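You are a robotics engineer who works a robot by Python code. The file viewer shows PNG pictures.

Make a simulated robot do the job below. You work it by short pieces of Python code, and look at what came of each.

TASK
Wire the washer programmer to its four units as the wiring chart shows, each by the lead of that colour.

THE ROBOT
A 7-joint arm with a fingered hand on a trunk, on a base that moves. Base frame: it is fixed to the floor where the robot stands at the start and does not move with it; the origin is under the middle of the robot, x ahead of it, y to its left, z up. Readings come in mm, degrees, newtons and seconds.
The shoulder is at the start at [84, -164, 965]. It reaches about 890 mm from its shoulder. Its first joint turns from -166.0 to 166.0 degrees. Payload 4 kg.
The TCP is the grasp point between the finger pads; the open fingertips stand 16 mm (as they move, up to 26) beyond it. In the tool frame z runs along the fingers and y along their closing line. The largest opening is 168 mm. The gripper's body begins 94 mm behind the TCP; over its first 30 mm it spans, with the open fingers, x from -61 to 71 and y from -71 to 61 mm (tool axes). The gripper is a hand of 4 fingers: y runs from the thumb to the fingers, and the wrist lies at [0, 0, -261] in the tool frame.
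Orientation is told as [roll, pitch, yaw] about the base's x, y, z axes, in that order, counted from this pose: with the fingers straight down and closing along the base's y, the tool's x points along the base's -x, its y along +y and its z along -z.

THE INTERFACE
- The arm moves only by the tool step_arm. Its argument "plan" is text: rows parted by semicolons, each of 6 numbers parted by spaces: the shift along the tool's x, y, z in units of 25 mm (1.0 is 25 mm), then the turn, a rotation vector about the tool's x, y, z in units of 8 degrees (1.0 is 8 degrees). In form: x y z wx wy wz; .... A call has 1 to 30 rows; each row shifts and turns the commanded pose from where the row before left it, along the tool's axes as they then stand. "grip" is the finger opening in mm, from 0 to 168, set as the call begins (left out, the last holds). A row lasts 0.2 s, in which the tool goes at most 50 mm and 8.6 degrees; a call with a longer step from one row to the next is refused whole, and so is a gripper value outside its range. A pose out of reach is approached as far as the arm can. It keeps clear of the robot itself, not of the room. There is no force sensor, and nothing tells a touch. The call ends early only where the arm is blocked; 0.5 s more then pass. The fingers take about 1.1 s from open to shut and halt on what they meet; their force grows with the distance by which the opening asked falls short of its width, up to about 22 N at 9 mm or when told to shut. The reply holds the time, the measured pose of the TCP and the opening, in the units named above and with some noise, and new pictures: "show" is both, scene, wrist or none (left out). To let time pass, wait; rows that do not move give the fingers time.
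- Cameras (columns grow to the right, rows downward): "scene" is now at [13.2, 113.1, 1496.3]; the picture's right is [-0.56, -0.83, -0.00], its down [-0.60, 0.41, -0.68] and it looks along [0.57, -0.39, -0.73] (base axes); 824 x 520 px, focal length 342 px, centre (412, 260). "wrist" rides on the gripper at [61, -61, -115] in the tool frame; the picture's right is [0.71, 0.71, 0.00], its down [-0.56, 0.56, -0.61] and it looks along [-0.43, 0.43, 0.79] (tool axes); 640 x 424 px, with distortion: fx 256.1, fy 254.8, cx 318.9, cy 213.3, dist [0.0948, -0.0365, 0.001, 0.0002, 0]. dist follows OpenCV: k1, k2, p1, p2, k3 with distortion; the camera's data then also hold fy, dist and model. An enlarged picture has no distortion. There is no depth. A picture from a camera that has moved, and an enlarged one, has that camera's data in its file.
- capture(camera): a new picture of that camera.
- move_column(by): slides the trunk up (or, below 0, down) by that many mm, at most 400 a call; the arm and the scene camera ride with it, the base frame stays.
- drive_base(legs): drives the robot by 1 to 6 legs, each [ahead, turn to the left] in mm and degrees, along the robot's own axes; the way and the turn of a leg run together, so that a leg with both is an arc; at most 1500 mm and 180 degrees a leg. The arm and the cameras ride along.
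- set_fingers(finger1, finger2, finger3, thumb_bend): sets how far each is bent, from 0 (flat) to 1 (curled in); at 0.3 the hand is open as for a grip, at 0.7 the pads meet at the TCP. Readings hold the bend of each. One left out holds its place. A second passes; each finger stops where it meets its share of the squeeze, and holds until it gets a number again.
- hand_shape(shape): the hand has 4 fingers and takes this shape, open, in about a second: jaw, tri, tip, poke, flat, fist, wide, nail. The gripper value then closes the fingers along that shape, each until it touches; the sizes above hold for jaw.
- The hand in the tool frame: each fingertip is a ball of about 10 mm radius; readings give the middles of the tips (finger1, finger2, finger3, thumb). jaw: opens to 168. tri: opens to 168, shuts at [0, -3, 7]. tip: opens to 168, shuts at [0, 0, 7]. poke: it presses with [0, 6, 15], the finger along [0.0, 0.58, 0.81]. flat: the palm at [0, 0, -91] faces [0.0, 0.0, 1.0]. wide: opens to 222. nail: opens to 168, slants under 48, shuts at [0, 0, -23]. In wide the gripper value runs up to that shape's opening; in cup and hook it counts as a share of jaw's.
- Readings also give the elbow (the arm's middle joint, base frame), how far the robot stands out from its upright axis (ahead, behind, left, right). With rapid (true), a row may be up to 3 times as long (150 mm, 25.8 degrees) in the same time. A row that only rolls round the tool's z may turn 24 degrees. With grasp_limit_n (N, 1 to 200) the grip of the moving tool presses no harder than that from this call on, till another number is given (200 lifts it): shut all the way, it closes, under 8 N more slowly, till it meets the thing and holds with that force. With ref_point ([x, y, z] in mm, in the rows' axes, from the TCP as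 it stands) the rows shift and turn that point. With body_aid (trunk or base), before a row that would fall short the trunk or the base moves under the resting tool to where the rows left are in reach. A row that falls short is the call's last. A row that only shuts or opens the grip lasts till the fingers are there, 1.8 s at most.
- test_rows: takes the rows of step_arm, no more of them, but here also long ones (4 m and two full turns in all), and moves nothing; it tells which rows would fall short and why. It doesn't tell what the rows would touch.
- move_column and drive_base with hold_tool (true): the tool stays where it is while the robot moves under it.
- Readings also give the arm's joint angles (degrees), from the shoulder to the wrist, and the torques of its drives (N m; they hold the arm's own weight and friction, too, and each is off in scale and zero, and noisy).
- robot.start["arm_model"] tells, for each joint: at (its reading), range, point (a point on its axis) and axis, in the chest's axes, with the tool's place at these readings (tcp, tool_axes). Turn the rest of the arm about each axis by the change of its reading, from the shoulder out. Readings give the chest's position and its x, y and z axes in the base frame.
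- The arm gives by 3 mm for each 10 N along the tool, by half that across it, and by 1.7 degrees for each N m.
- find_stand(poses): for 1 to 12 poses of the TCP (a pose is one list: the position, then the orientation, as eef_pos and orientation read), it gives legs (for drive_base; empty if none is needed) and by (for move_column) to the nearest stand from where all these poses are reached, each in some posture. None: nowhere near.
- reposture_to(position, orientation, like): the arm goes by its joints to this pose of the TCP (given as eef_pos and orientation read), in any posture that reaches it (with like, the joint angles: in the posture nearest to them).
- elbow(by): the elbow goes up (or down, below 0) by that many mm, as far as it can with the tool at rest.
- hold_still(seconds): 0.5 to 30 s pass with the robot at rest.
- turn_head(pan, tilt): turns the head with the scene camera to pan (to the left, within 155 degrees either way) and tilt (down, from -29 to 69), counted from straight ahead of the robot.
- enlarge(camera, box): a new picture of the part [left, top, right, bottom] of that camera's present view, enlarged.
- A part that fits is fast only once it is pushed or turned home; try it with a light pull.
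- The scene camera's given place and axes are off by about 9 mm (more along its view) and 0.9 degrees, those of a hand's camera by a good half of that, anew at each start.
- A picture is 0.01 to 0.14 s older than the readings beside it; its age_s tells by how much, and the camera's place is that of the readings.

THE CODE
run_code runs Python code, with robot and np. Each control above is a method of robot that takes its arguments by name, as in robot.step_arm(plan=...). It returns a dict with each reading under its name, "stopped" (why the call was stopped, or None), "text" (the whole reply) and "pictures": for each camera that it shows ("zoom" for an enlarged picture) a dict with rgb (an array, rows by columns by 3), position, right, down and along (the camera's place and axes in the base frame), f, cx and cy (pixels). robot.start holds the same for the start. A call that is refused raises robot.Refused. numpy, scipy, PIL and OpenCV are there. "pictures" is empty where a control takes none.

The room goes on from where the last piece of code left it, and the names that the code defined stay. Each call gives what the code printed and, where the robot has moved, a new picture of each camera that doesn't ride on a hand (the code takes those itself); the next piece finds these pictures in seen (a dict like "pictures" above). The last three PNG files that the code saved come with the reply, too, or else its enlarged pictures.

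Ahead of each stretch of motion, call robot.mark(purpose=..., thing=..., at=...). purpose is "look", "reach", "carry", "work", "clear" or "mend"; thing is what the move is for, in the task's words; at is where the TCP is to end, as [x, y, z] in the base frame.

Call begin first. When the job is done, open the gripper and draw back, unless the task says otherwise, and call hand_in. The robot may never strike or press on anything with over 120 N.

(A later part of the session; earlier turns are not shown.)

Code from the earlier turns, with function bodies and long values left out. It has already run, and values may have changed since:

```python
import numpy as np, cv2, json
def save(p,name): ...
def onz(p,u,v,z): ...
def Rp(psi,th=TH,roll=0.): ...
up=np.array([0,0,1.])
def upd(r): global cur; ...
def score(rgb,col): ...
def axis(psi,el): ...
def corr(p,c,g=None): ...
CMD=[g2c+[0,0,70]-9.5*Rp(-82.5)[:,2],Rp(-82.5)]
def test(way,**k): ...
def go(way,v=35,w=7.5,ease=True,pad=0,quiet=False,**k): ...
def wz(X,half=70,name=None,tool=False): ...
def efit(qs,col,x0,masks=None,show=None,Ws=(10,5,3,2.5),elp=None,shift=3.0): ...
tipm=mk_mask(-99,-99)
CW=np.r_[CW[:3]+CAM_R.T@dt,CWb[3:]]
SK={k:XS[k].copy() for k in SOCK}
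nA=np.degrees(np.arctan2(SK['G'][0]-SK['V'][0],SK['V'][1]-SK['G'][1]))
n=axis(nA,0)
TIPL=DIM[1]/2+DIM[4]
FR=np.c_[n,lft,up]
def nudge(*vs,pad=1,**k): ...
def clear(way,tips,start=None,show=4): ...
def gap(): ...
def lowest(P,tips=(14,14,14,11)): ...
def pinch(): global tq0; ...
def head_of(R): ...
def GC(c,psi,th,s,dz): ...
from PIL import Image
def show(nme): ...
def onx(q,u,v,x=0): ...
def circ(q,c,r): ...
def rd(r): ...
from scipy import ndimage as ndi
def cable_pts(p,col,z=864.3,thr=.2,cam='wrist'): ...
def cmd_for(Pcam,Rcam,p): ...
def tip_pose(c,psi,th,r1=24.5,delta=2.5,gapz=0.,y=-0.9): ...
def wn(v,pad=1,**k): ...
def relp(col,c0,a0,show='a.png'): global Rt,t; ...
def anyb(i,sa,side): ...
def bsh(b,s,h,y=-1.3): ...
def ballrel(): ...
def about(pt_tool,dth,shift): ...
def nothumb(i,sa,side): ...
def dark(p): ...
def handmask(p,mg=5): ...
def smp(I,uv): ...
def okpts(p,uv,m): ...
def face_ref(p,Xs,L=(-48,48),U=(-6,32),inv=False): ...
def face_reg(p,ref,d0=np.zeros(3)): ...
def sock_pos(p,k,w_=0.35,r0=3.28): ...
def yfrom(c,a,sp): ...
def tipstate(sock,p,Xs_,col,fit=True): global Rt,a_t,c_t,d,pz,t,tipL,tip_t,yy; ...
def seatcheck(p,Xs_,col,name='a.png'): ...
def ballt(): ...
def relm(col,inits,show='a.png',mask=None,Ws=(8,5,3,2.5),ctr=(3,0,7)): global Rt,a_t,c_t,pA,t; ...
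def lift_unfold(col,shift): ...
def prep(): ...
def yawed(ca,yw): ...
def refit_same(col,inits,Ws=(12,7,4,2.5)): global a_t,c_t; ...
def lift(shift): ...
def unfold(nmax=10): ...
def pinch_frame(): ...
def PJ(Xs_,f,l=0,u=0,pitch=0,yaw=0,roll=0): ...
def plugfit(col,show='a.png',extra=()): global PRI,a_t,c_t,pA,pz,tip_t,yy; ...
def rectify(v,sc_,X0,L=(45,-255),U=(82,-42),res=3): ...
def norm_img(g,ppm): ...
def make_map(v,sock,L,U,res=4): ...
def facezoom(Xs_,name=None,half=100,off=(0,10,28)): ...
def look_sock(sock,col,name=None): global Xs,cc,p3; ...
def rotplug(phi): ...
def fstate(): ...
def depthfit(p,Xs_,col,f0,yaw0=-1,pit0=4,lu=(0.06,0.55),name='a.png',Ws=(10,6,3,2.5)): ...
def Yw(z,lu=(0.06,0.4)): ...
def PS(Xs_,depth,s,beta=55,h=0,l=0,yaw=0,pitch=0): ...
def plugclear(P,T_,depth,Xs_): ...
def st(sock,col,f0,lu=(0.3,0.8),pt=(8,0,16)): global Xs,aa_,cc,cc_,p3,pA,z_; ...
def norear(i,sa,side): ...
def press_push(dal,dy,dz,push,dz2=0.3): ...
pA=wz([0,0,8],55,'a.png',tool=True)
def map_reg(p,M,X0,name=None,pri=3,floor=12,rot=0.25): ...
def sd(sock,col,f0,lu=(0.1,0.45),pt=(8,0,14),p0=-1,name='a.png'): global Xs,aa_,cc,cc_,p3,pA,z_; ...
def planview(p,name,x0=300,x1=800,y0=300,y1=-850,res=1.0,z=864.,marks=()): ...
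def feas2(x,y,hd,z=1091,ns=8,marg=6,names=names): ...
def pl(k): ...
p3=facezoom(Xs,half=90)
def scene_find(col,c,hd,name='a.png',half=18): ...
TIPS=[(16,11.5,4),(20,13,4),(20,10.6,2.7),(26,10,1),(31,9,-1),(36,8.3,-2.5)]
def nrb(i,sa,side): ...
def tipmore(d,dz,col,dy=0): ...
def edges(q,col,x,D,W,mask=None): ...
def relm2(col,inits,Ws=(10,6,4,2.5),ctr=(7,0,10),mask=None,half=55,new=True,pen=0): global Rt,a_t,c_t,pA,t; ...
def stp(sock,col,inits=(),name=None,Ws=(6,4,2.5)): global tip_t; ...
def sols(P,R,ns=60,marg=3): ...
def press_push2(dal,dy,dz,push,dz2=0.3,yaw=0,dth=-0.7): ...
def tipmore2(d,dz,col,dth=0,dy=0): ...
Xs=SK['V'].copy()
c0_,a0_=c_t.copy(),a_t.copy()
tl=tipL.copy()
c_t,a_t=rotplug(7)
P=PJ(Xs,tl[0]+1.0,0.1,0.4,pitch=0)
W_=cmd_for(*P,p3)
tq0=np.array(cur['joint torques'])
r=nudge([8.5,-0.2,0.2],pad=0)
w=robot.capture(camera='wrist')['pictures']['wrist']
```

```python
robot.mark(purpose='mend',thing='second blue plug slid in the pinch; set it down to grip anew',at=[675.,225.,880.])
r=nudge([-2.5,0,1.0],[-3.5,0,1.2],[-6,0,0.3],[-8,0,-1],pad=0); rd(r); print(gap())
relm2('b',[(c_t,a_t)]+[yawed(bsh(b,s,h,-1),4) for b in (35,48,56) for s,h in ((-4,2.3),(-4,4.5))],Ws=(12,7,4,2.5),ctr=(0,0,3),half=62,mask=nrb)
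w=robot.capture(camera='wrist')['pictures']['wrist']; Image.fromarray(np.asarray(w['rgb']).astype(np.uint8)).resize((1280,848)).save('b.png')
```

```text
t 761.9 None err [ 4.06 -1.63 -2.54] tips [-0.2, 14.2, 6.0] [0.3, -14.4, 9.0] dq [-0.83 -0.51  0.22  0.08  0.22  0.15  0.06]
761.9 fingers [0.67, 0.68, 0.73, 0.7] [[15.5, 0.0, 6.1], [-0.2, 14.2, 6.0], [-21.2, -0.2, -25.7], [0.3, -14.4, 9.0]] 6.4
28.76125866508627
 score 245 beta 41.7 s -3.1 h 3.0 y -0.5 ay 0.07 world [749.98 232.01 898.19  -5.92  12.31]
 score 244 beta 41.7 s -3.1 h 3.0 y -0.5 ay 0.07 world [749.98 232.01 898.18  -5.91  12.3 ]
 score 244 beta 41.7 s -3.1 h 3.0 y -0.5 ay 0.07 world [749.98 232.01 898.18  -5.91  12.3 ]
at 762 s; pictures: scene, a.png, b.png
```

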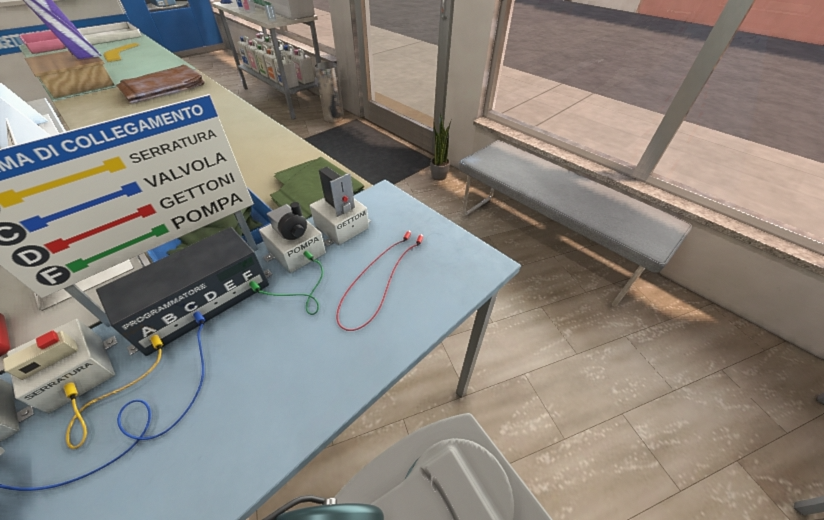

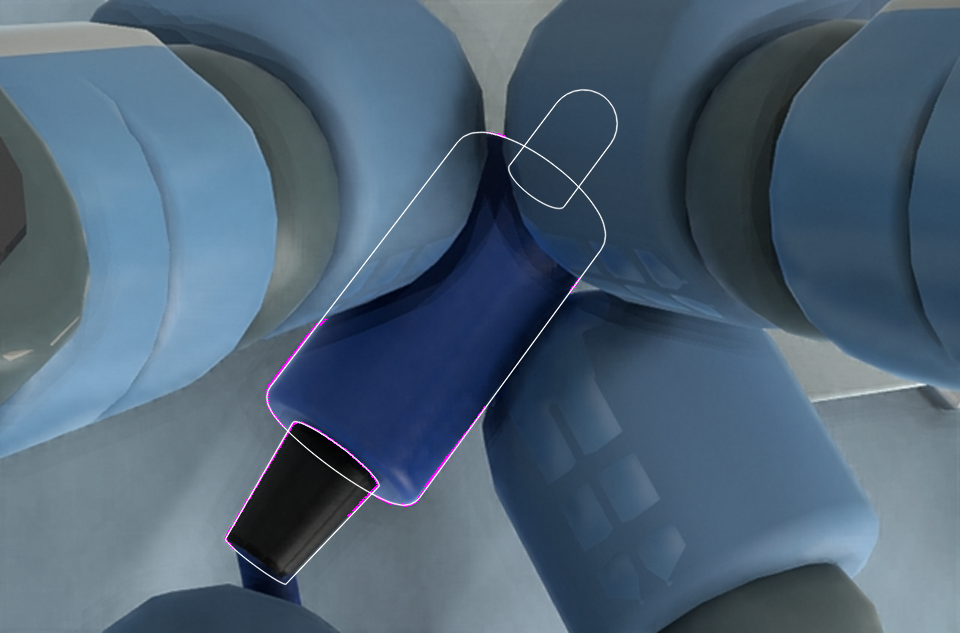

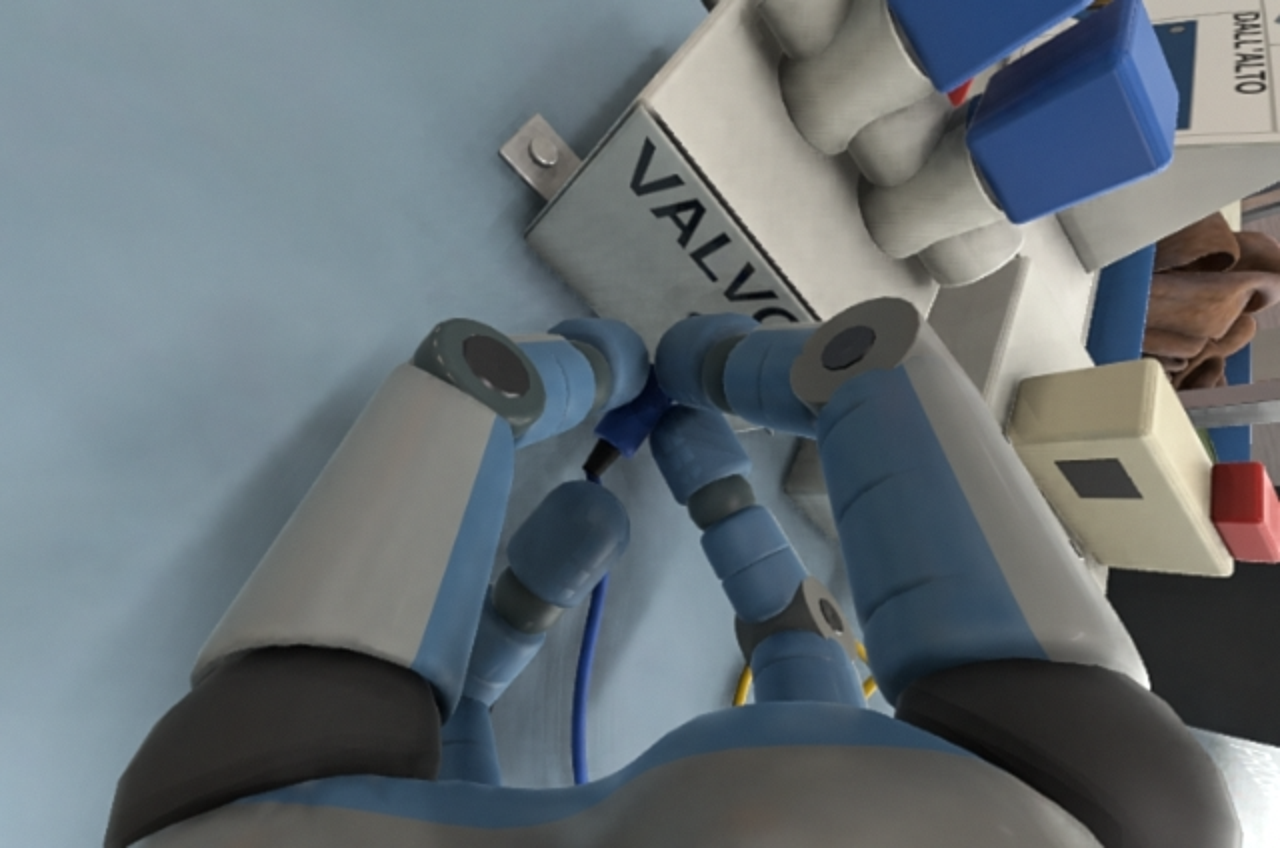

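```python
Rd=Rp(nA,19.5); Pd=(np.array([700.,230.,874.6])-Rd@[0,0,7.],Rd)
Wd=cmd_for(*Pd,pA); Wm=cmd_for(np.array([712.,230,893])-Rp(nA,32)@[0,0,7.],Rp(nA,32),pA)
clear([Wm,Wd],(16,15,-1,15))
go([Wm,(Wd[0]+[0,0,5],Wd[1]),Wd],v=9,w=6.5,pad=1); rd(cur); print(gap())
relm2('b',[(c_t,a_t)]+[yawed(bsh(b,s,h,-0.5),4) for b in (25,35,48) for s,h in ((-3,3),(-3,5.5))],Ws=(12,7,4,2.5),ctr=(0,0,3),half=62,mask=nrb)
```

```text
clear: [(6.8, 'table', 'f2tip', 1.0), (20.8, 'table', 'f2', 1.0), (23.8, 'V', 'f1tip', 0.06), (28.0, 'V', 'f1', 0.06)]
t 764.1 err [ 4.24 -2.53 -1.86] [ 0.07  0.57 -0.27] q [-73.9, 15.6, 57.5, 54.7, 23.4, 52.4, 117.8] 
 bend [0.66, 0.68, 0.73, 0.7] tips [-0.2, 14.2, 6.0] [0.0, -12.7, 8.7] chest z 1090.2
764.1 fingers [0.66, 0.68, 0.73, 0.7] [[17.3, -0.1, 7.2], [-0.2, 14.2, 6.0], [-21.2, -0.2, -25.7], [0.0, -12.7, 8.7]] 6.8
27.035902056339825
 score 245 beta 39.2 s -3.0 h 3.1 y -0.4 ay 0.06 world [696.35 228.27 874.05  -9.11 -20.12]
 score 244 beta 39.2 s -3.0 h 3.1 y -0.4 ay 0.06 world [696.35 228.27 874.05  -9.11 -20.12]
 score 244 beta 39.2 s -3.0 h 3.1 y -0.4 ay 0.06 world [696.35 228.27 874.05  -9.11 -20.12]
at 764 s; pictures: scene, a.png
```

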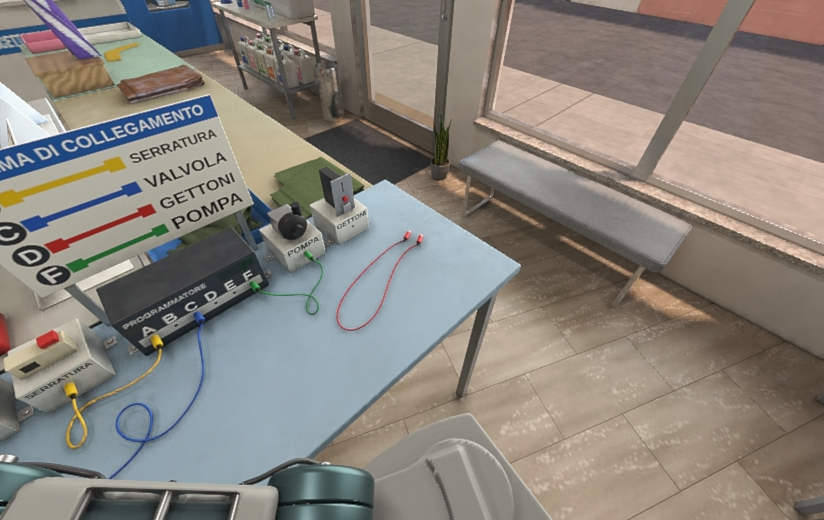

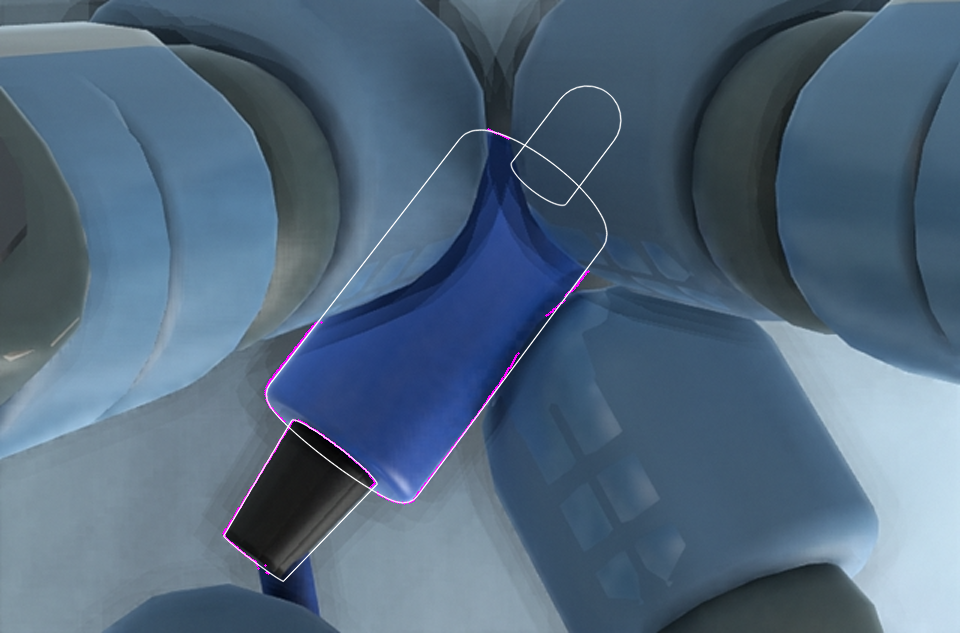

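```python
r=upd(robot.set_fingers(finger1=0.60,finger2=0.645,thumb_bend=0.645)); rd(r)
relm2('b',[yawed(bsh(19.3,s,h,y),yw) for s,h in ((-4,6),(-1,6)) for y,yw in ((0,3),(-4,0),(4,6),(0,-8),(0,12))],Ws=(20,12,7,4,2.5),ctr=(0,0,8),half=62,mask=nrb); ballt()
```

```text
765.2 fingers [0.6, 0.64, 0.73, 0.64] [[29.9, 0.5, 6.5], [-0.1, 22.1, 6.8], [-21.2, -0.2, -25.7], [0.5, -23.1, 6.1]] 22.5
Traceback (most recent call last):
  File "code492", line 2, in <module>
    relm2('b',[yawed(bsh(19.3,s,h,y),yw) for s,h in ((-4,6),(-1,6)) for y,yw in ((0,3),(-4,0),(4,6),(0,-8),(0,12))],Ws=(20,12,7,4,2.5),ctr=(0,0,8),half=62,mask=nrb); ballt()
    ~~~~~^^^^^^^^^^^^^^^^^^^^^^^^^^^^^^^^^^^^^^^^^^^^^^^^^^^^^^^^^^^^^^^^^^^^^^^^^^^^^^^^^^^^^^^^^^^^^^^^^^^^^^^^^^^^^^^^^^^^^^^^^^^^^^^^^^^^^^^^^^^^^^^^^^^^^^^^^^^
  File "code441", line 16, in relm2
    sc,c_t,a_t,y,E=out[0]; eshow(q,y,E,'a.png')
                   ~~~^^^
IndexError: list index out of range
at 765 s; pictures: scene, 2251_zoom.png
```

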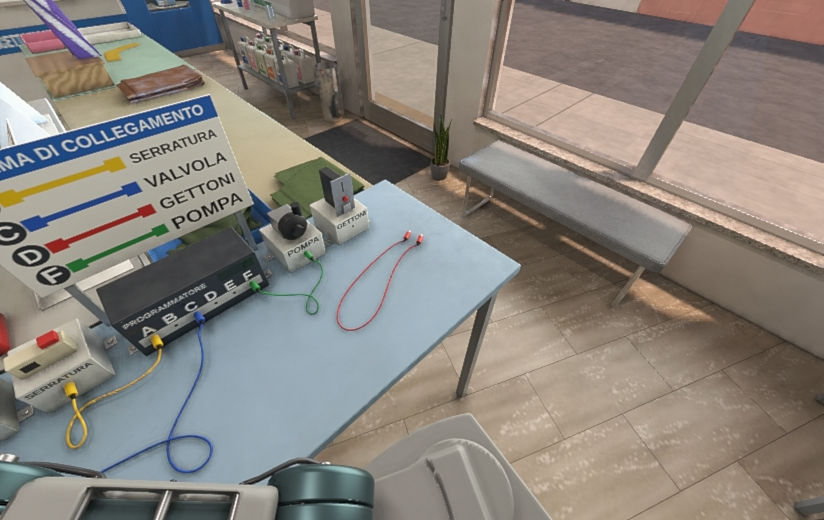

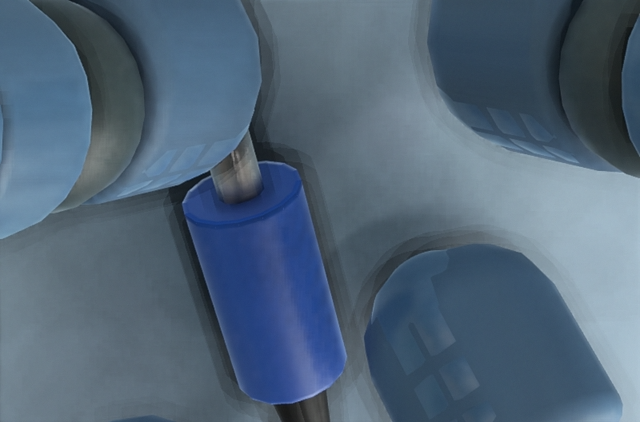

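```python
w=robot.capture(camera='wrist')['pictures']['wrist']; Image.fromarray(np.asarray(w['rgb']).astype(np.uint8)).resize((1280,848)).save('b.png')
p=wz([-10,0,12],70,tool=True); q=corr(p,CW); S_=score(p['rgb'],'b'); m=ndi.binary_erosion(S_>.2,iterations=25); lab,k=ndi.label(m); cs=np.array(ndi.center_of_mass(m,lab,range(1,k+1)))[:,::-1]; print(cs)
X=onz(q,*cs[np.argmax([np.sum(lab==i+1) for i in range(k)])],869.2); print(X)
for h0 in (25,40,55):
    x=efit([q],'b',np.r_[X,h0,0],[tipm],Ws=(30,16,8,4,2.5),elp=(0,.05),show=['a.png'])
```

```text
[[329.45 255.59]
 [279.   191.  ]
 [280.   192.  ]
 [281.   193.  ]
 [282.   194.  ]]
[688.09 224.18 869.2 ]
efit [689.22 225.86 871.02  52.55   4.46] sd [0.02 0.04 0.09 0.04 0.29] res 0.09 [[354, 8, 26]]
efit [689.22 225.86 871.02  52.55   4.46] sd [0.02 0.04 0.09 0.04 0.29] res 0.09 [[354, 8, 26]]
efit [689.22 225.86 871.02  52.55   4.46] sd [0.02 0.04 0.09 0.04 0.29] res 0.09 [[354, 8, 26]]
at 765 s; pictures: b.png, a.png
```

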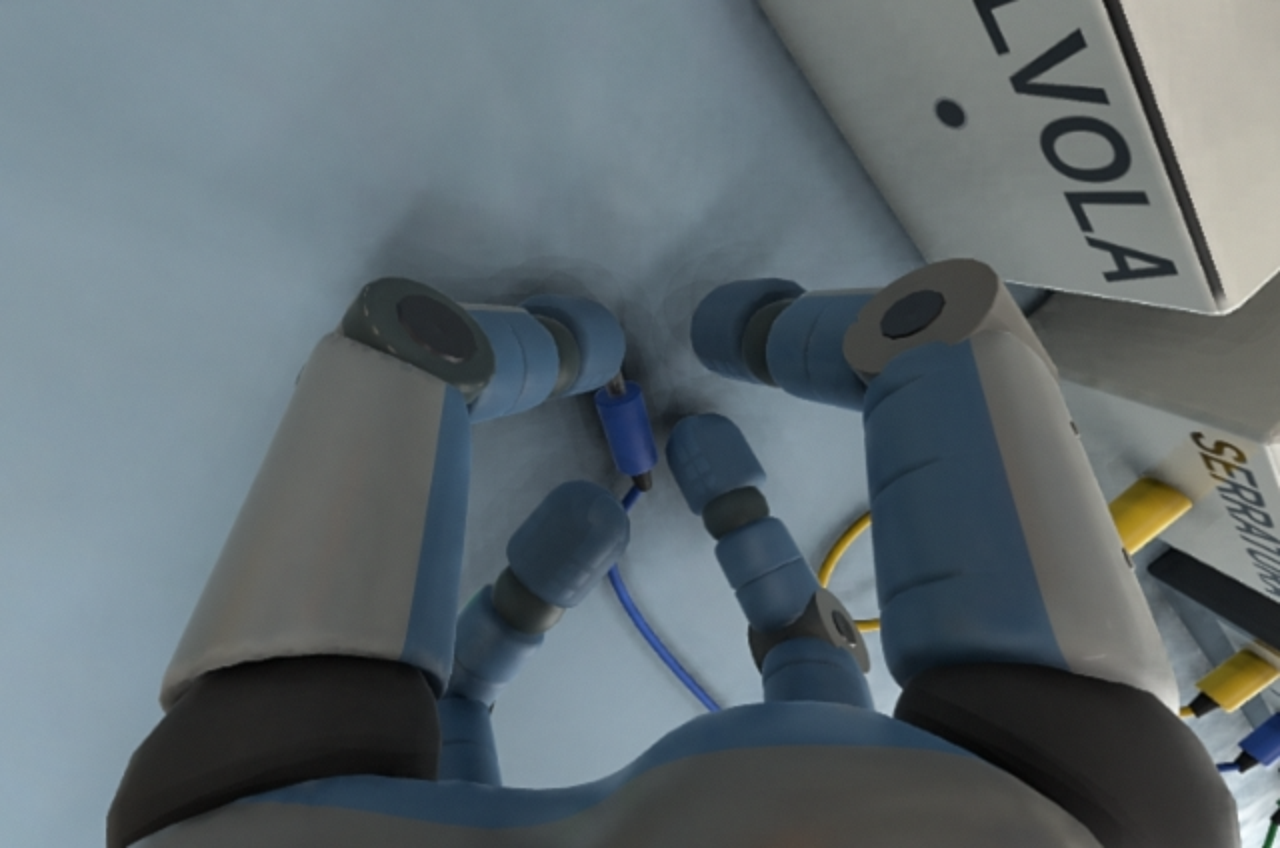

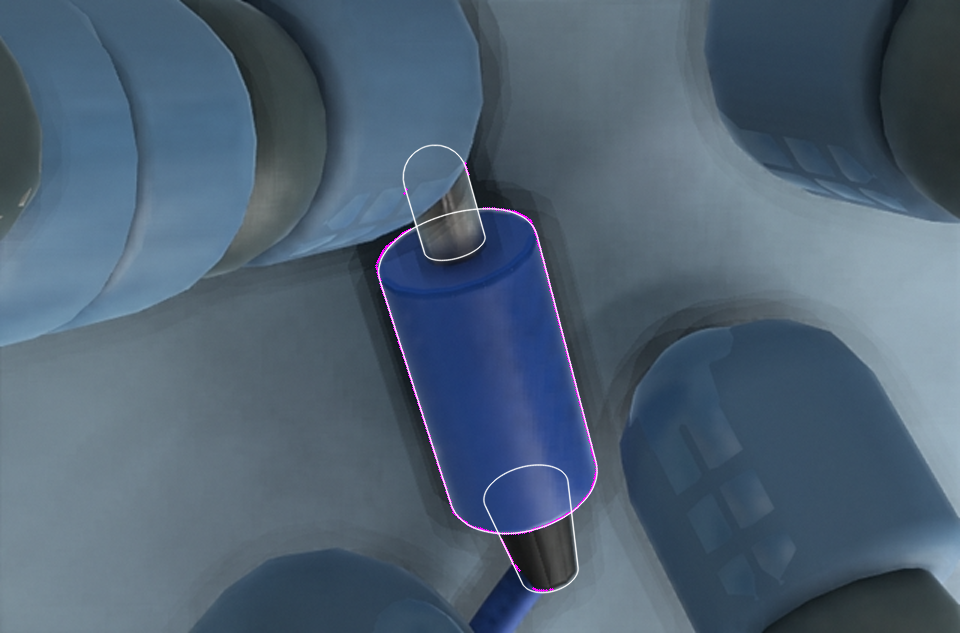

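```python
c=np.r_[x[:2],869.2]; hd=x[3]; col='b'
Hv=cmd_for(*tip_pose(c,hd,19.5,r1=23.7,delta=2.5,gapz=20),p)
robot.mark(purpose='reach',thing='second plug of the blue lead',at=[float(v) for v in Hv[0]])
way=[(CMD[0]+[0,0,15],CMD[1]),Hv]; clear(way,(30,23,-1,23)); test(way,v=12,w=8.3)
go(way,v=10,w=8.3,pad=1,grasp_limit_n=200)
p=wz(c+[0,0,2],70); save(p,'b.png')
x=efit([corr(p,CW)],col,np.r_[c+[0,0,1],hd,0],[tipm],Ws=(40,25,16,8,4,2.5),elp=(0,.05),show=['a.png']); print(x)
```

```text
clear: [(12.7, 'table', 'f2tip', 0.03), (27.0, 'table', 'f2', 0.03), (41.8, 'V', 'f1', 0.03), (49.3, 'V', 'f1tip', 0.03)]
10 rows: every row is in reach
fingertips at the last pose, as now bent (base frame): [[700.0, 240.0, 907.0], [701.0, 205.0, 897.0], [665.0, 193.0, 921.0], [665.0, 232.0, 897.0]]
t 767.6 err [ 3.21 -3.93 -1.73] [-0.06  0.   -0.64] q [-71.3, 26.9, 42.9, 77.1, -10.4, 41.1, 74.7] 
 bend [0.6, 0.64, 0.73, 0.64] tips [-0.1, 22.1, 6.8] [0.5, -23.1, 6.1] chest z 1092.8
efit [688.37 224.56 870.21  52.69   4.71] sd [0.04 0.04 0.13 0.13 0.3 ] res 0.13 [[252, 39, 55]]
[688.37 224.56 870.21  52.69   4.71]
at 768 s; pictures: scene, b.png, a.png
```

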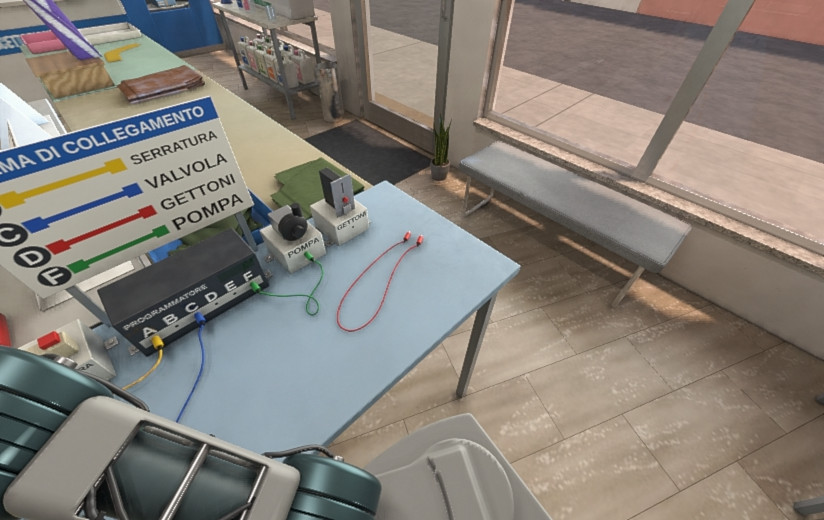

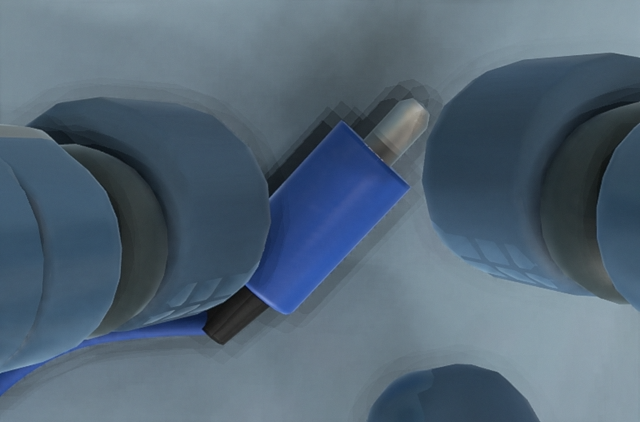

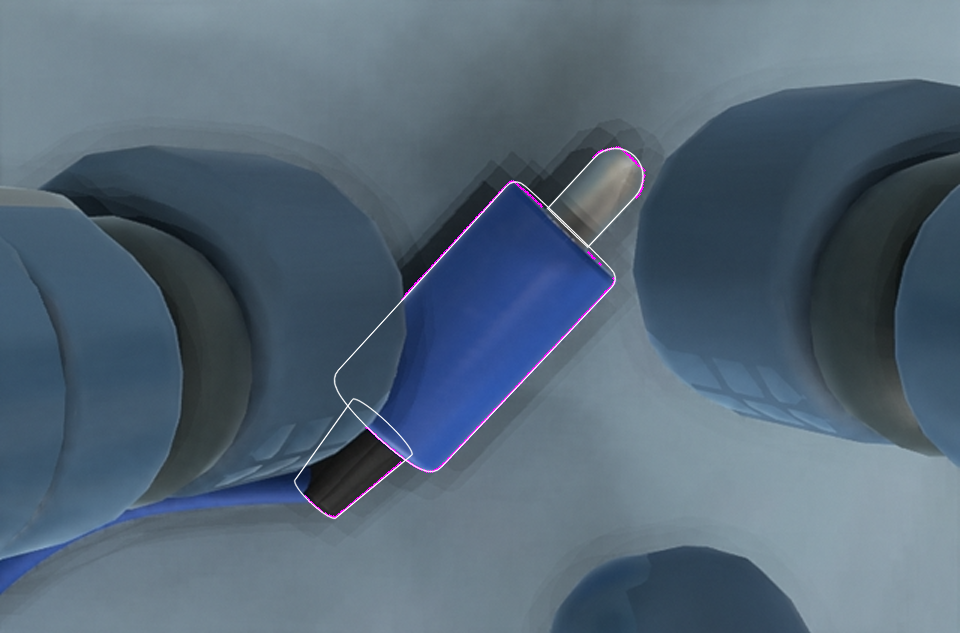

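```python
r=upd(robot.set_fingers(finger1=0.638,finger2=0.668,thumb_bend=0.668)); rd(r)
go([cmd_for(*tip_pose(np.r_[x[:2],x[2]-1.0],x[3],19.2,r1=23.6,delta=2.7,gapz=3.0,y=-0.6),p)],v=6,pad=1)
relm2(col,[bsh(b,s,h,-0.6) for b in (14.5,19) for s in (10,12,14) for h in (9.5,)],Ws=(14,8,4,2.5)); ballt(); rd(cur); print(cur['eef_pos'],CMD[0])
```

```text
768.5 fingers [0.63, 0.66, 0.73, 0.66] [[24.1, 0.2, 6.4], [0.4, 18.2, 6.7], [-21.2, -0.2, -25.7], [-0.7, -17.6, 6.8]] 15.2
t 769.7 err [ 5.18 -2.65 -3.01] [ 0.21  0.28 -0.39] q [-71.0, 26.4, 45.0, 76.9, -10.2, 39.8, 74.3] 
 bend [0.63, 0.66, 0.73, 0.66] tips [0.4, 18.2, 6.7] [-0.7, -17.6, 6.8] chest z 1092.8
 score 339 beta 14.4 s 9.8 h 11.1 y -0.4 ay 0.00 world [688.7  225.43 869.48  52.58   5.08]
 score 339 beta 14.4 s 9.8 h 11.1 y -0.4 ay 0.00 world [688.7  225.43 869.48  52.58   5.08]
 score 339 beta 14.4 s 9.8 h 11.1 y -0.4 ay 0.00 world [688.7  225.43 869.48  52.58   5.08]
lean 19.5 ball: along 11.7 up 18.8 | pinch: along -10.8 up 10.2 | plug y -0.4
769.7 fingers [0.63, 0.66, 0.73, 0.66] [[24.1, 0.2, 6.4], [0.4, 18.2, 6.7], [-21.2, -0.2, -25.7], [-0.7, -17.6, 6.8]] 15.2
[681.9, 214.8, 886.3] [676.72 217.45 889.31]
at 770 s; pictures: scene, a.png
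```

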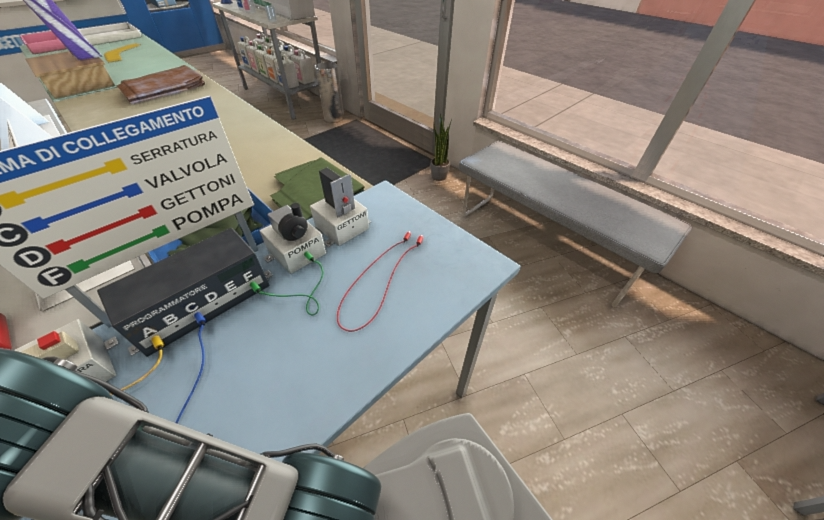

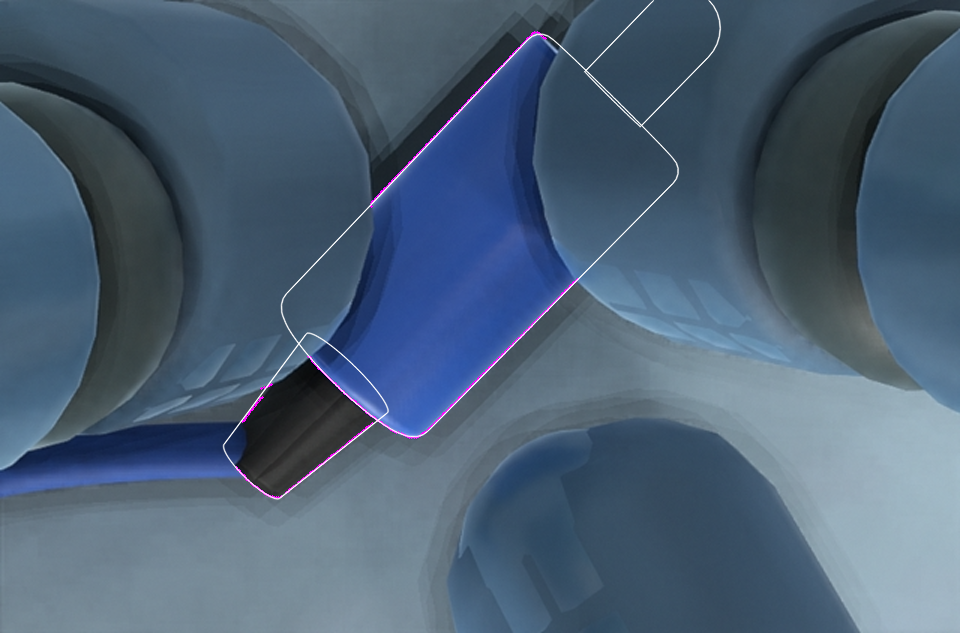

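```python
hd=52.6; a_=axis(hd,0); l_=np.cross(up,a_); tq0=np.array(cur['joint torques'])
press_push2(-0.7,0.1,7.6,3.4,dz2=0.3,yaw=0,dth=-0.3)
relm2('b',[bsh(b,s,h,-0.5) for b,s,h in TIPS+[(28,8.5,0.5),(24,7,2)]],Ws=(14,8,4,2.5),mask=nrb); ballt(); print(cur['eef_pos'],CMD[0])
```

```text
771.3 fingers [0.64, 0.66, 0.73, 0.66] [[22.4, 0.6, 6.1], [0.4, 18.2, 6.7], [-21.2, -0.2, -25.7], [-0.7, -17.6, 6.8]] 13.0
None dq [-0.45  0.03  1.66  0.64  0.06  0.21  0.03] err [ 3.37 -2.13 -1.03]
 score 300 beta 18.6 s 9.2 h 4.7 y -0.7 ay -0.01 world [689.32 225.87 869.39  52.97   0.43]
 score 300 beta 18.6 s 9.2 h 4.7 y -0.7 ay -0.01 world [689.32 225.87 869.39  52.97   0.43]
 score 300 beta 18.7 s 9.2 h 4.7 y -0.7 ay -0.01 world [689.32 225.87 869.39  52.97   0.43]
lean 19.1 ball: along 11.6 up 12.8 | pinch: along -9.2 up 4.6 | plug y -0.7
[681.8, 217.4, 880.5] [678.43 219.53 881.53]
at 771 s; pictures: scene, a.png
```

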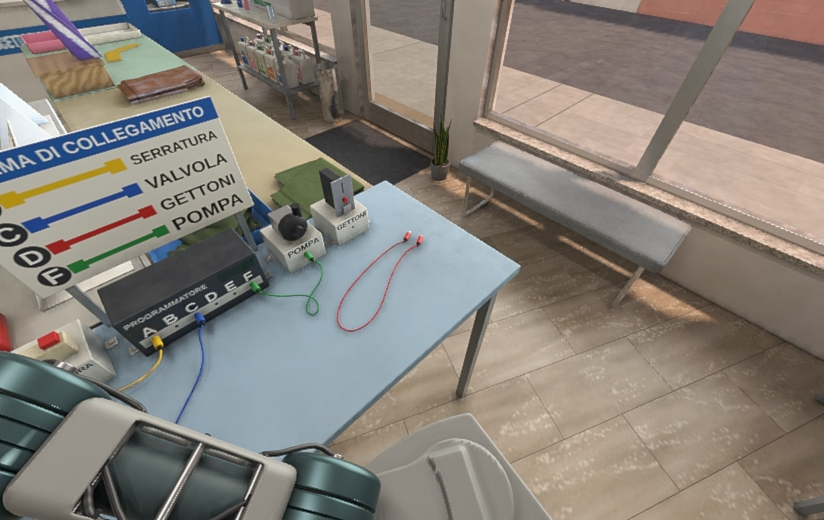

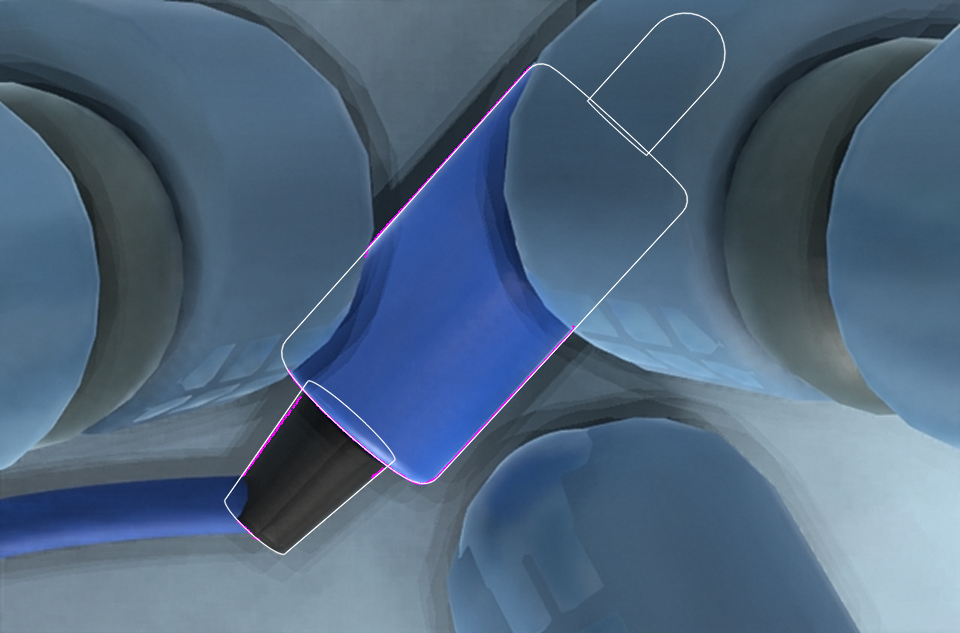

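```python
tipmore2(2.4,0.4,'b')
```

```text
772.5 fingers [0.64, 0.66, 0.73, 0.66] [[22.4, 0.6, 6.1], [0.4, 18.2, 6.7], [-21.2, -0.2, -25.7], [-0.7, -17.6, 6.8]] 12.7
dq [-0.2  -0.43  2.01  0.51 -0.03  0.34  0.06] err [ 3.71 -2.73 -1.63]
 score 384 beta 26.0 s 8.3 h 2.8 y -0.7 ay -0.00 world [689.41 225.88 871.41  52.84  -6.9 ]
 score 384 beta 26.0 s 8.3 h 2.8 y -0.7 ay -0.00 world [689.41 225.88 871.41  52.84  -6.9 ]
 score 384 beta 26.0 s 8.3 h 2.8 y -0.7 ay -0.00 world [689.41 225.88 871.41  52.84  -6.9 ]
lean 19.1 ball: along 13.0 up 12.0 | pinch: along -7.9 up 3.8 | plug y -0.7
[683.6, 218.7, 879.5] [679.89 221.43 881.13]
at 773 s; pictures: scene, a.png
```

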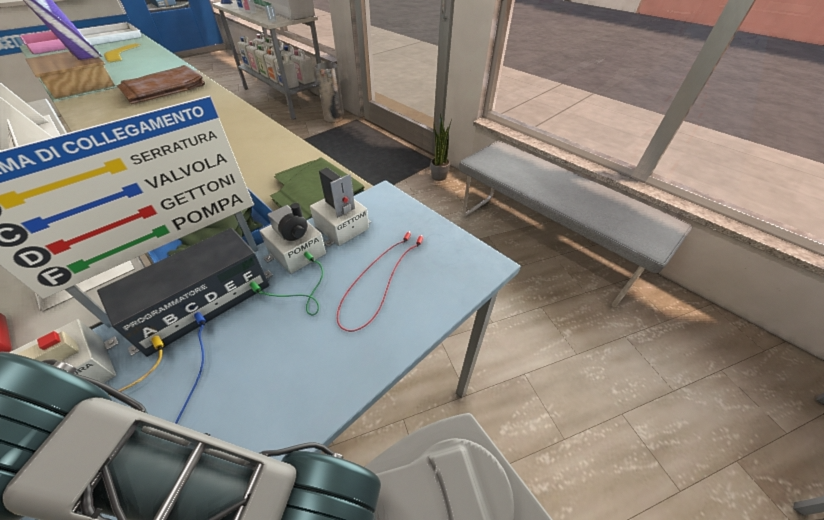

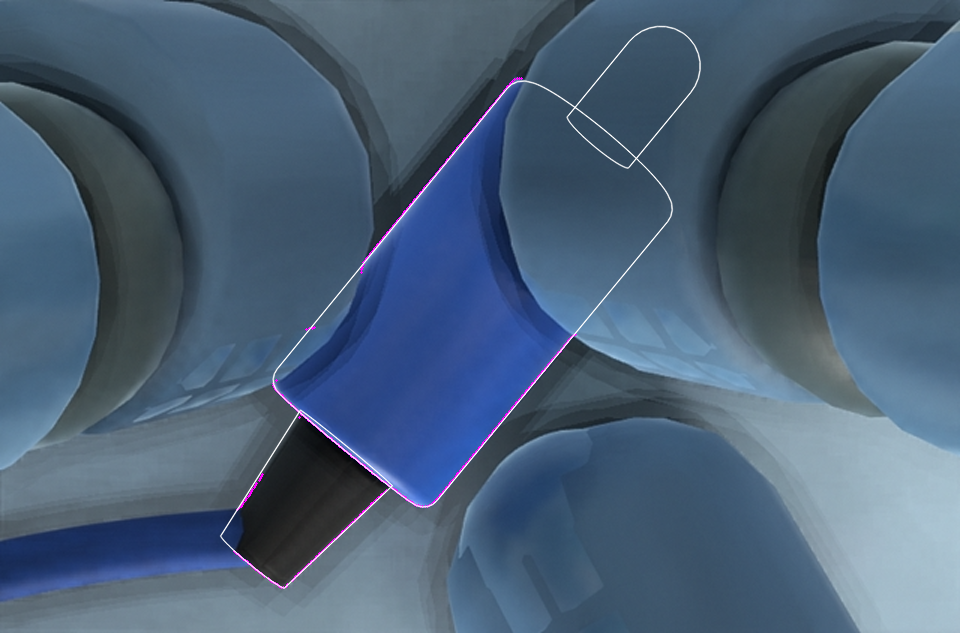

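```python
tipmore2(2.3,0.1,'b',dth=1.0)
```

```text
773.4 fingers [0.64, 0.66, 0.73, 0.66] [[22.4, 0.6, 6.1], [0.4, 18.2, 6.7], [-21.2, -0.2, -25.7], [-0.7, -17.6, 6.8]] 12.7
dq [-0.58  0.25  1.58  1.23  0.11  0.25  0.05] err [ 4.09 -3.59 -1.16]
 score 455 beta 34.2 s 7.3 h 0.2 y -1.0 ay -0.01 world [690.78 227.21 872.53  53.18 -14.39]
 score 454 beta 34.2 s 7.3 h 0.2 y -1.0 ay -0.01 world [690.78 227.21 872.53  53.18 -14.39]
 score 454 beta 34.2 s 7.3 h 0.2 y -1.0 ay -0.01 world [690.78 227.21 872.53  53.18 -14.39]
lean 19.8 ball: along 13.8 up 10.4 | pinch: along -7.0 up 2.0 | plug y -1.0
[685.4, 219.7, 879.5] [681.31 223.29 880.66]
at 773 s; pictures: scene, a.png
```

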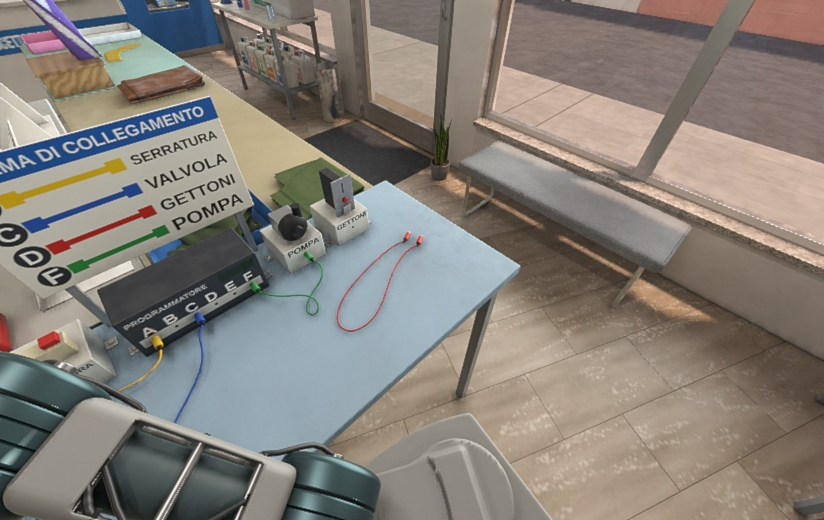

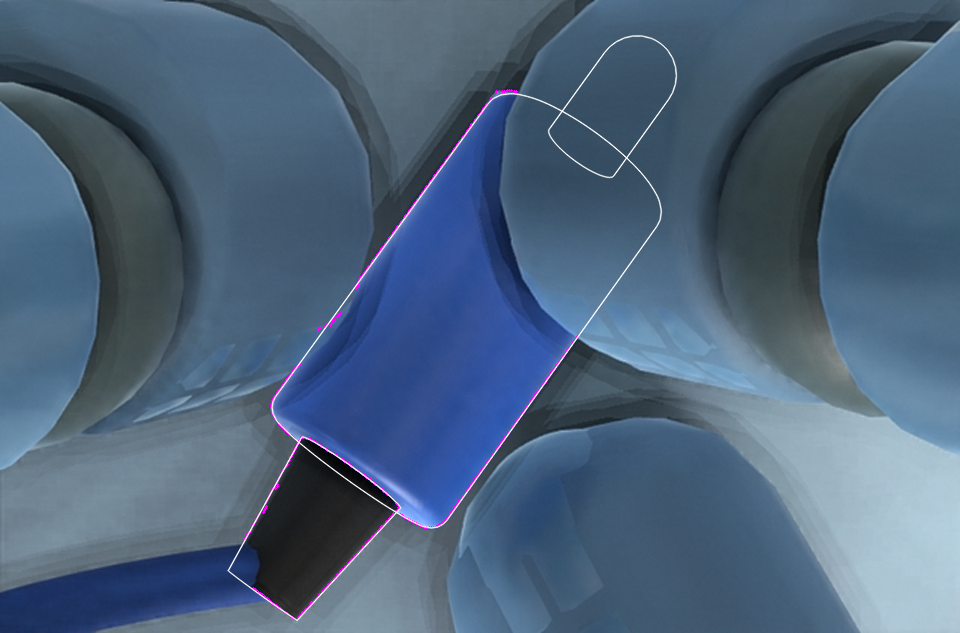

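```python
tipmore2(2.0,0.3,'b',dth=0.6,dy=-0.2)
```

```text
774.3 fingers [0.64, 0.66, 0.73, 0.66] [[22.4, 0.6, 6.1], [0.4, 18.2, 6.7], [-21.2, -0.2, -25.7], [-0.7, -17.6, 6.8]] 13.3
dq [-0.33  0.06  1.68  0.98  0.02  0.24  0.05] err [ 3.71 -3.82 -0.33]
 score 468 beta 43.5 s 5.6 h -2.8 y -0.7 ay 0.01 world [691.84 228.13 873.63  52.59 -22.9 ]
 score 468 beta 43.5 s 5.6 h -2.8 y -0.7 ay 0.01 world [691.84 228.13 873.63  52.59 -22.89]
 score 468 beta 43.5 s 5.6 h -2.8 y -0.7 ay 0.01 world [691.84 228.13 873.63  52.59 -22.89]
lean 20.6 ball: along 14.4 up 8.4 | pinch: along -6.2 up -0.4 | plug y -0.7
[686.1, 221.2, 879.8] [682.39 225.02 880.13]
at 775 s; pictures: scene, a.png
```

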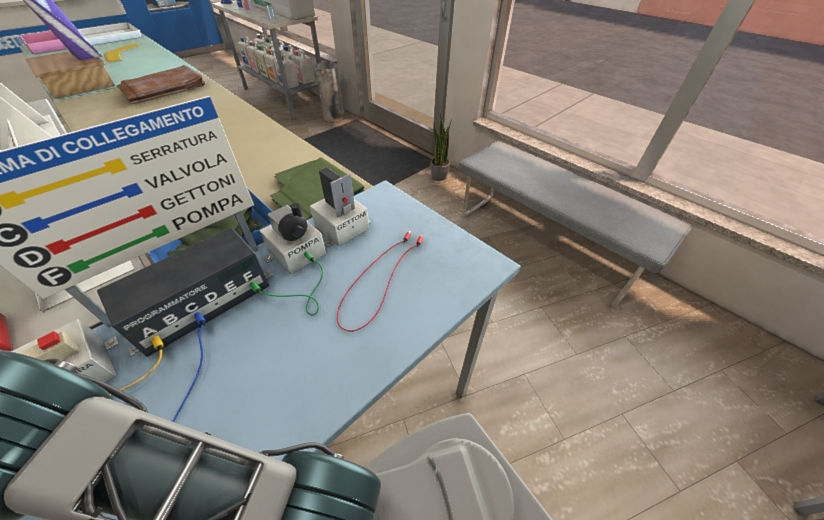

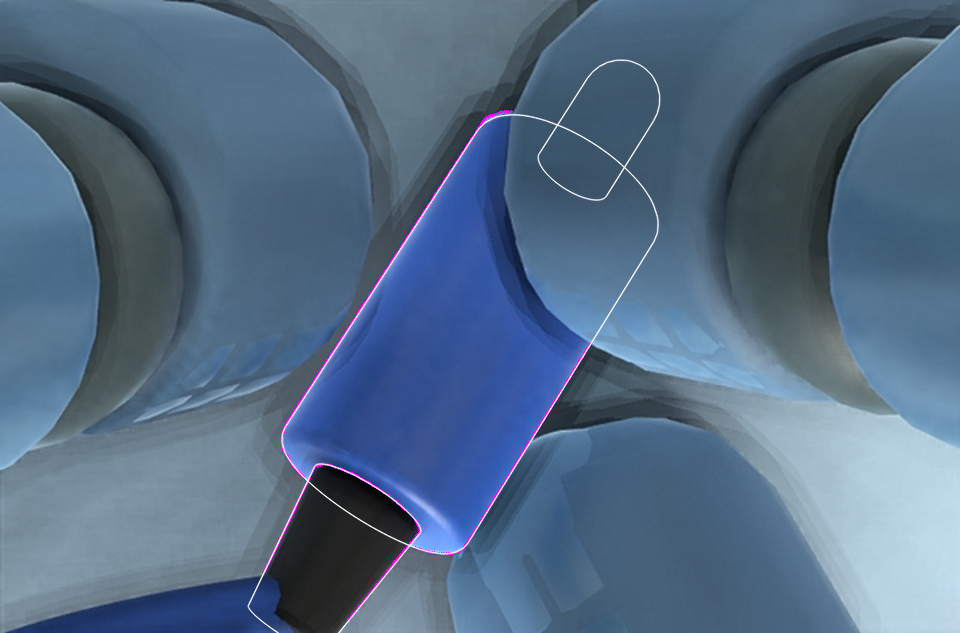

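```python
pinch(); rd(cur)
robot.mark(purpose='carry',thing='second blue plug to VALVOLA',at=[float(v) for v in SK['V']-25*n])
if gap()<30.5 and abs(cur['fingertips'][1][1]+cur['fingertips'][3][1])<6:
    lift([4,0,26]); print(gap())
relm2('b',[yawed(bsh(b,s,h,y),yw) for b,s,h in ((43,5.6,-1.8),(48,5.5,-2.5)) for y,yw in ((0.3,0),(1.5,-3),(0.5,5))],Ws=(10,6,3,2.5),ctr=(4,0,7),mask=nrb)
```

```text
bend [0.64, 0.67, 0.73, 0.69] [-0.5 14.9  6.7] [ -0.1 -13.1   6.5] dist 28.0 dq [-0.07  0.08 -0.15 -0.4   0.06 -0.03 -0.02] None
775.4 fingers [0.64, 0.67, 0.73, 0.69] [[22.4, 0.6, 6.1], [-0.5, 14.9, 6.7], [-21.2, -0.2, -25.7], [-0.1, -13.1, 6.5]] 10.7
776.6 fingers [0.64, 0.67, 0.73, 0.69] [[21.7, 0.1, 6.4], [-0.5, 14.9, 6.7], [-21.2, -0.2, -25.7], [-0.1, -13.1, 6.5]] 10.7
28.003571200830795
 score 339 beta 47.4 s 5.8 h -1.9 y 0.5 ay -0.01 world [696.95 227.73 898.52  53.77 -27.13]
 score 339 beta 47.4 s 5.8 h -1.9 y 0.5 ay -0.01 world [696.95 227.73 898.52  53.77 -27.13]
 score 339 beta 47.4 s 5.8 h -1.9 y 0.5 ay -0.01 world [696.95 227.73 898.52  53.77 -27.13]
at 777 s; pictures: scene, a.png
```

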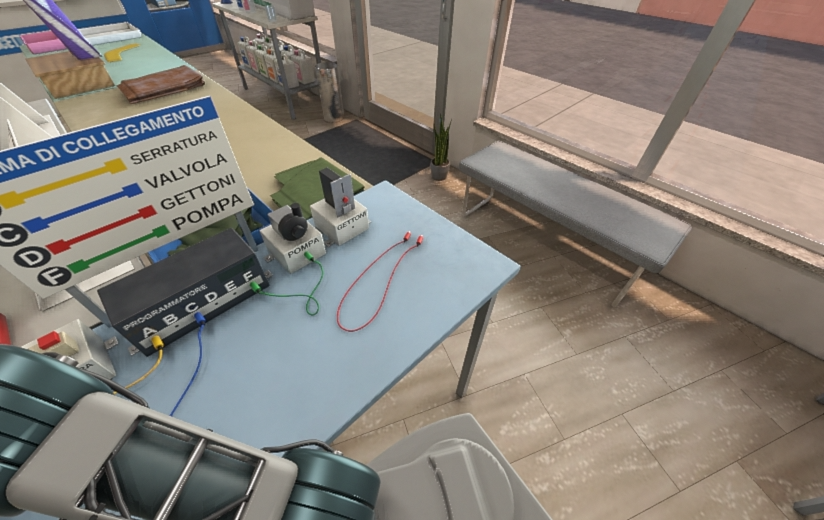

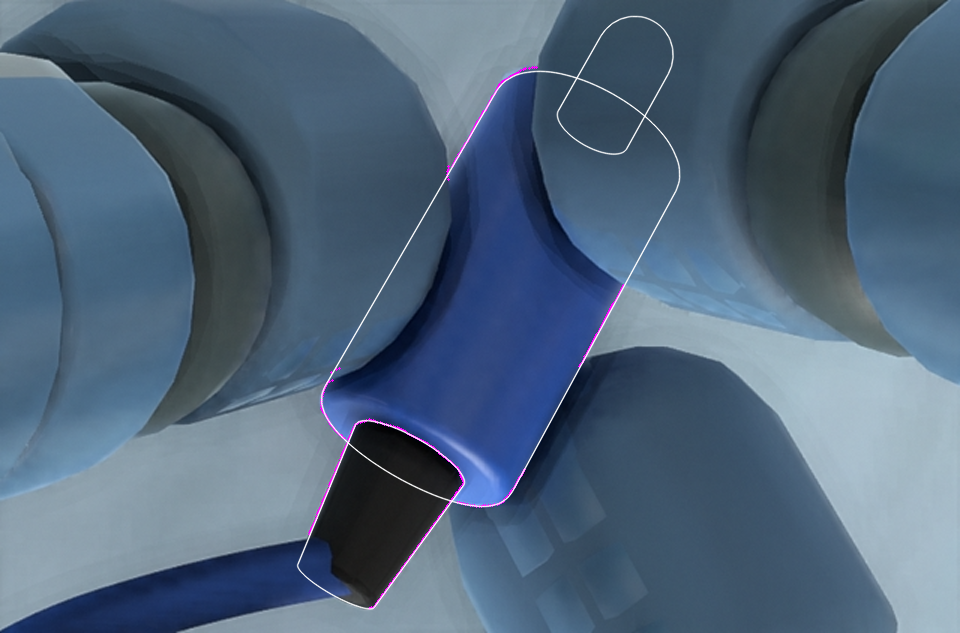

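```python
tip_t=c_t+TIPL*a_t; print(Xs)
Wend=cmd_for(*PJ(Xs,-16,0,2.0,pitch=-2),pA)
way=[(np.array([700.,226,914]),Rp(22,34)),(Wend[0]-14*n+2*up,Wend[1]),Wend]; clear(way,(22,15,-1,13)); test(way,v=12,w=6.5)
go(way,v=10,w=6.5,pad=1); rd(cur); print(gap())
stp('V','b',name='b.png')
```

```text
[786.91 226.17 900.72]
clear: [(27.0, 'V', 'f1tip', 1.0), (28.9, 'table', 'thtip', 1.0), (31.3, 'V', 'f1', 1.0), (35.6, 'table', 'f3', 1.0)]
13 rows: every row is in reach
fingertips at the last pose, as now bent (base frame): [[756.0, 231.0, 914.0], [740.0, 217.0, 898.0], [703.0, 237.0, 903.0], [743.0, 245.0, 897.0]]
t 779.7 err [ 4.11 -1.98 -2.78] [-0.03  0.33 -0.26] q [-87.0, 22.7, 60.1, 64.0, 41.5, 17.6, 117.8] 
 bend [0.64, 0.67, 0.73, 0.69] tips [-0.5, 14.9, 6.7] [-0.1, -13.1, 6.5] chest z 1091.6
779.7 fingers [0.64, 0.67, 0.73, 0.69] [[21.7, 0.1, 6.4], [-0.5, 14.9, 6.7], [-21.2, -0.2, -25.7], [-0.1, -13.1, 6.5]] 10.7
28.003571200830795
 score 380 beta 46.9 s 5.9 h -2.0 y 0.6 ay -0.01 world [747.68 229.55 899.3   -5.58   2.67]
 score 380 beta 46.9 s 5.9 h -2.0 y 0.6 ay -0.01 world [747.68 229.55 899.3   -5.58   2.68]
map reg n 3172 corr 0.983 d [ 0.69 -0.78  0.32] rot [-0.01  0.21 -0.1 ]
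PIN TIP rel V [-17.84   0.22  -0.7 ] yaw -0.0 nose-down -2.7  hand [-51.15   0.99   0.5 ]
fingers rel socket [array([-32.2,   0.9,  12.9]), array([-46.6, -14.1,  -3.9]), array([-84.5,   1.7,   1. ]), array([-46.1,  13.9,  -4.1])] {'f2': 26.3, 'f3': 15.3, 'th': 25.8, 'wrist': 85.1}
[[21.7, 0.1, 6.4], [-0.5, 14.9, 6.7], [-21.2, -0.2, -25.7], [-0.1, -13.1, 6.5]]
at 784 s; pictures: scene, a.png, b.png
```

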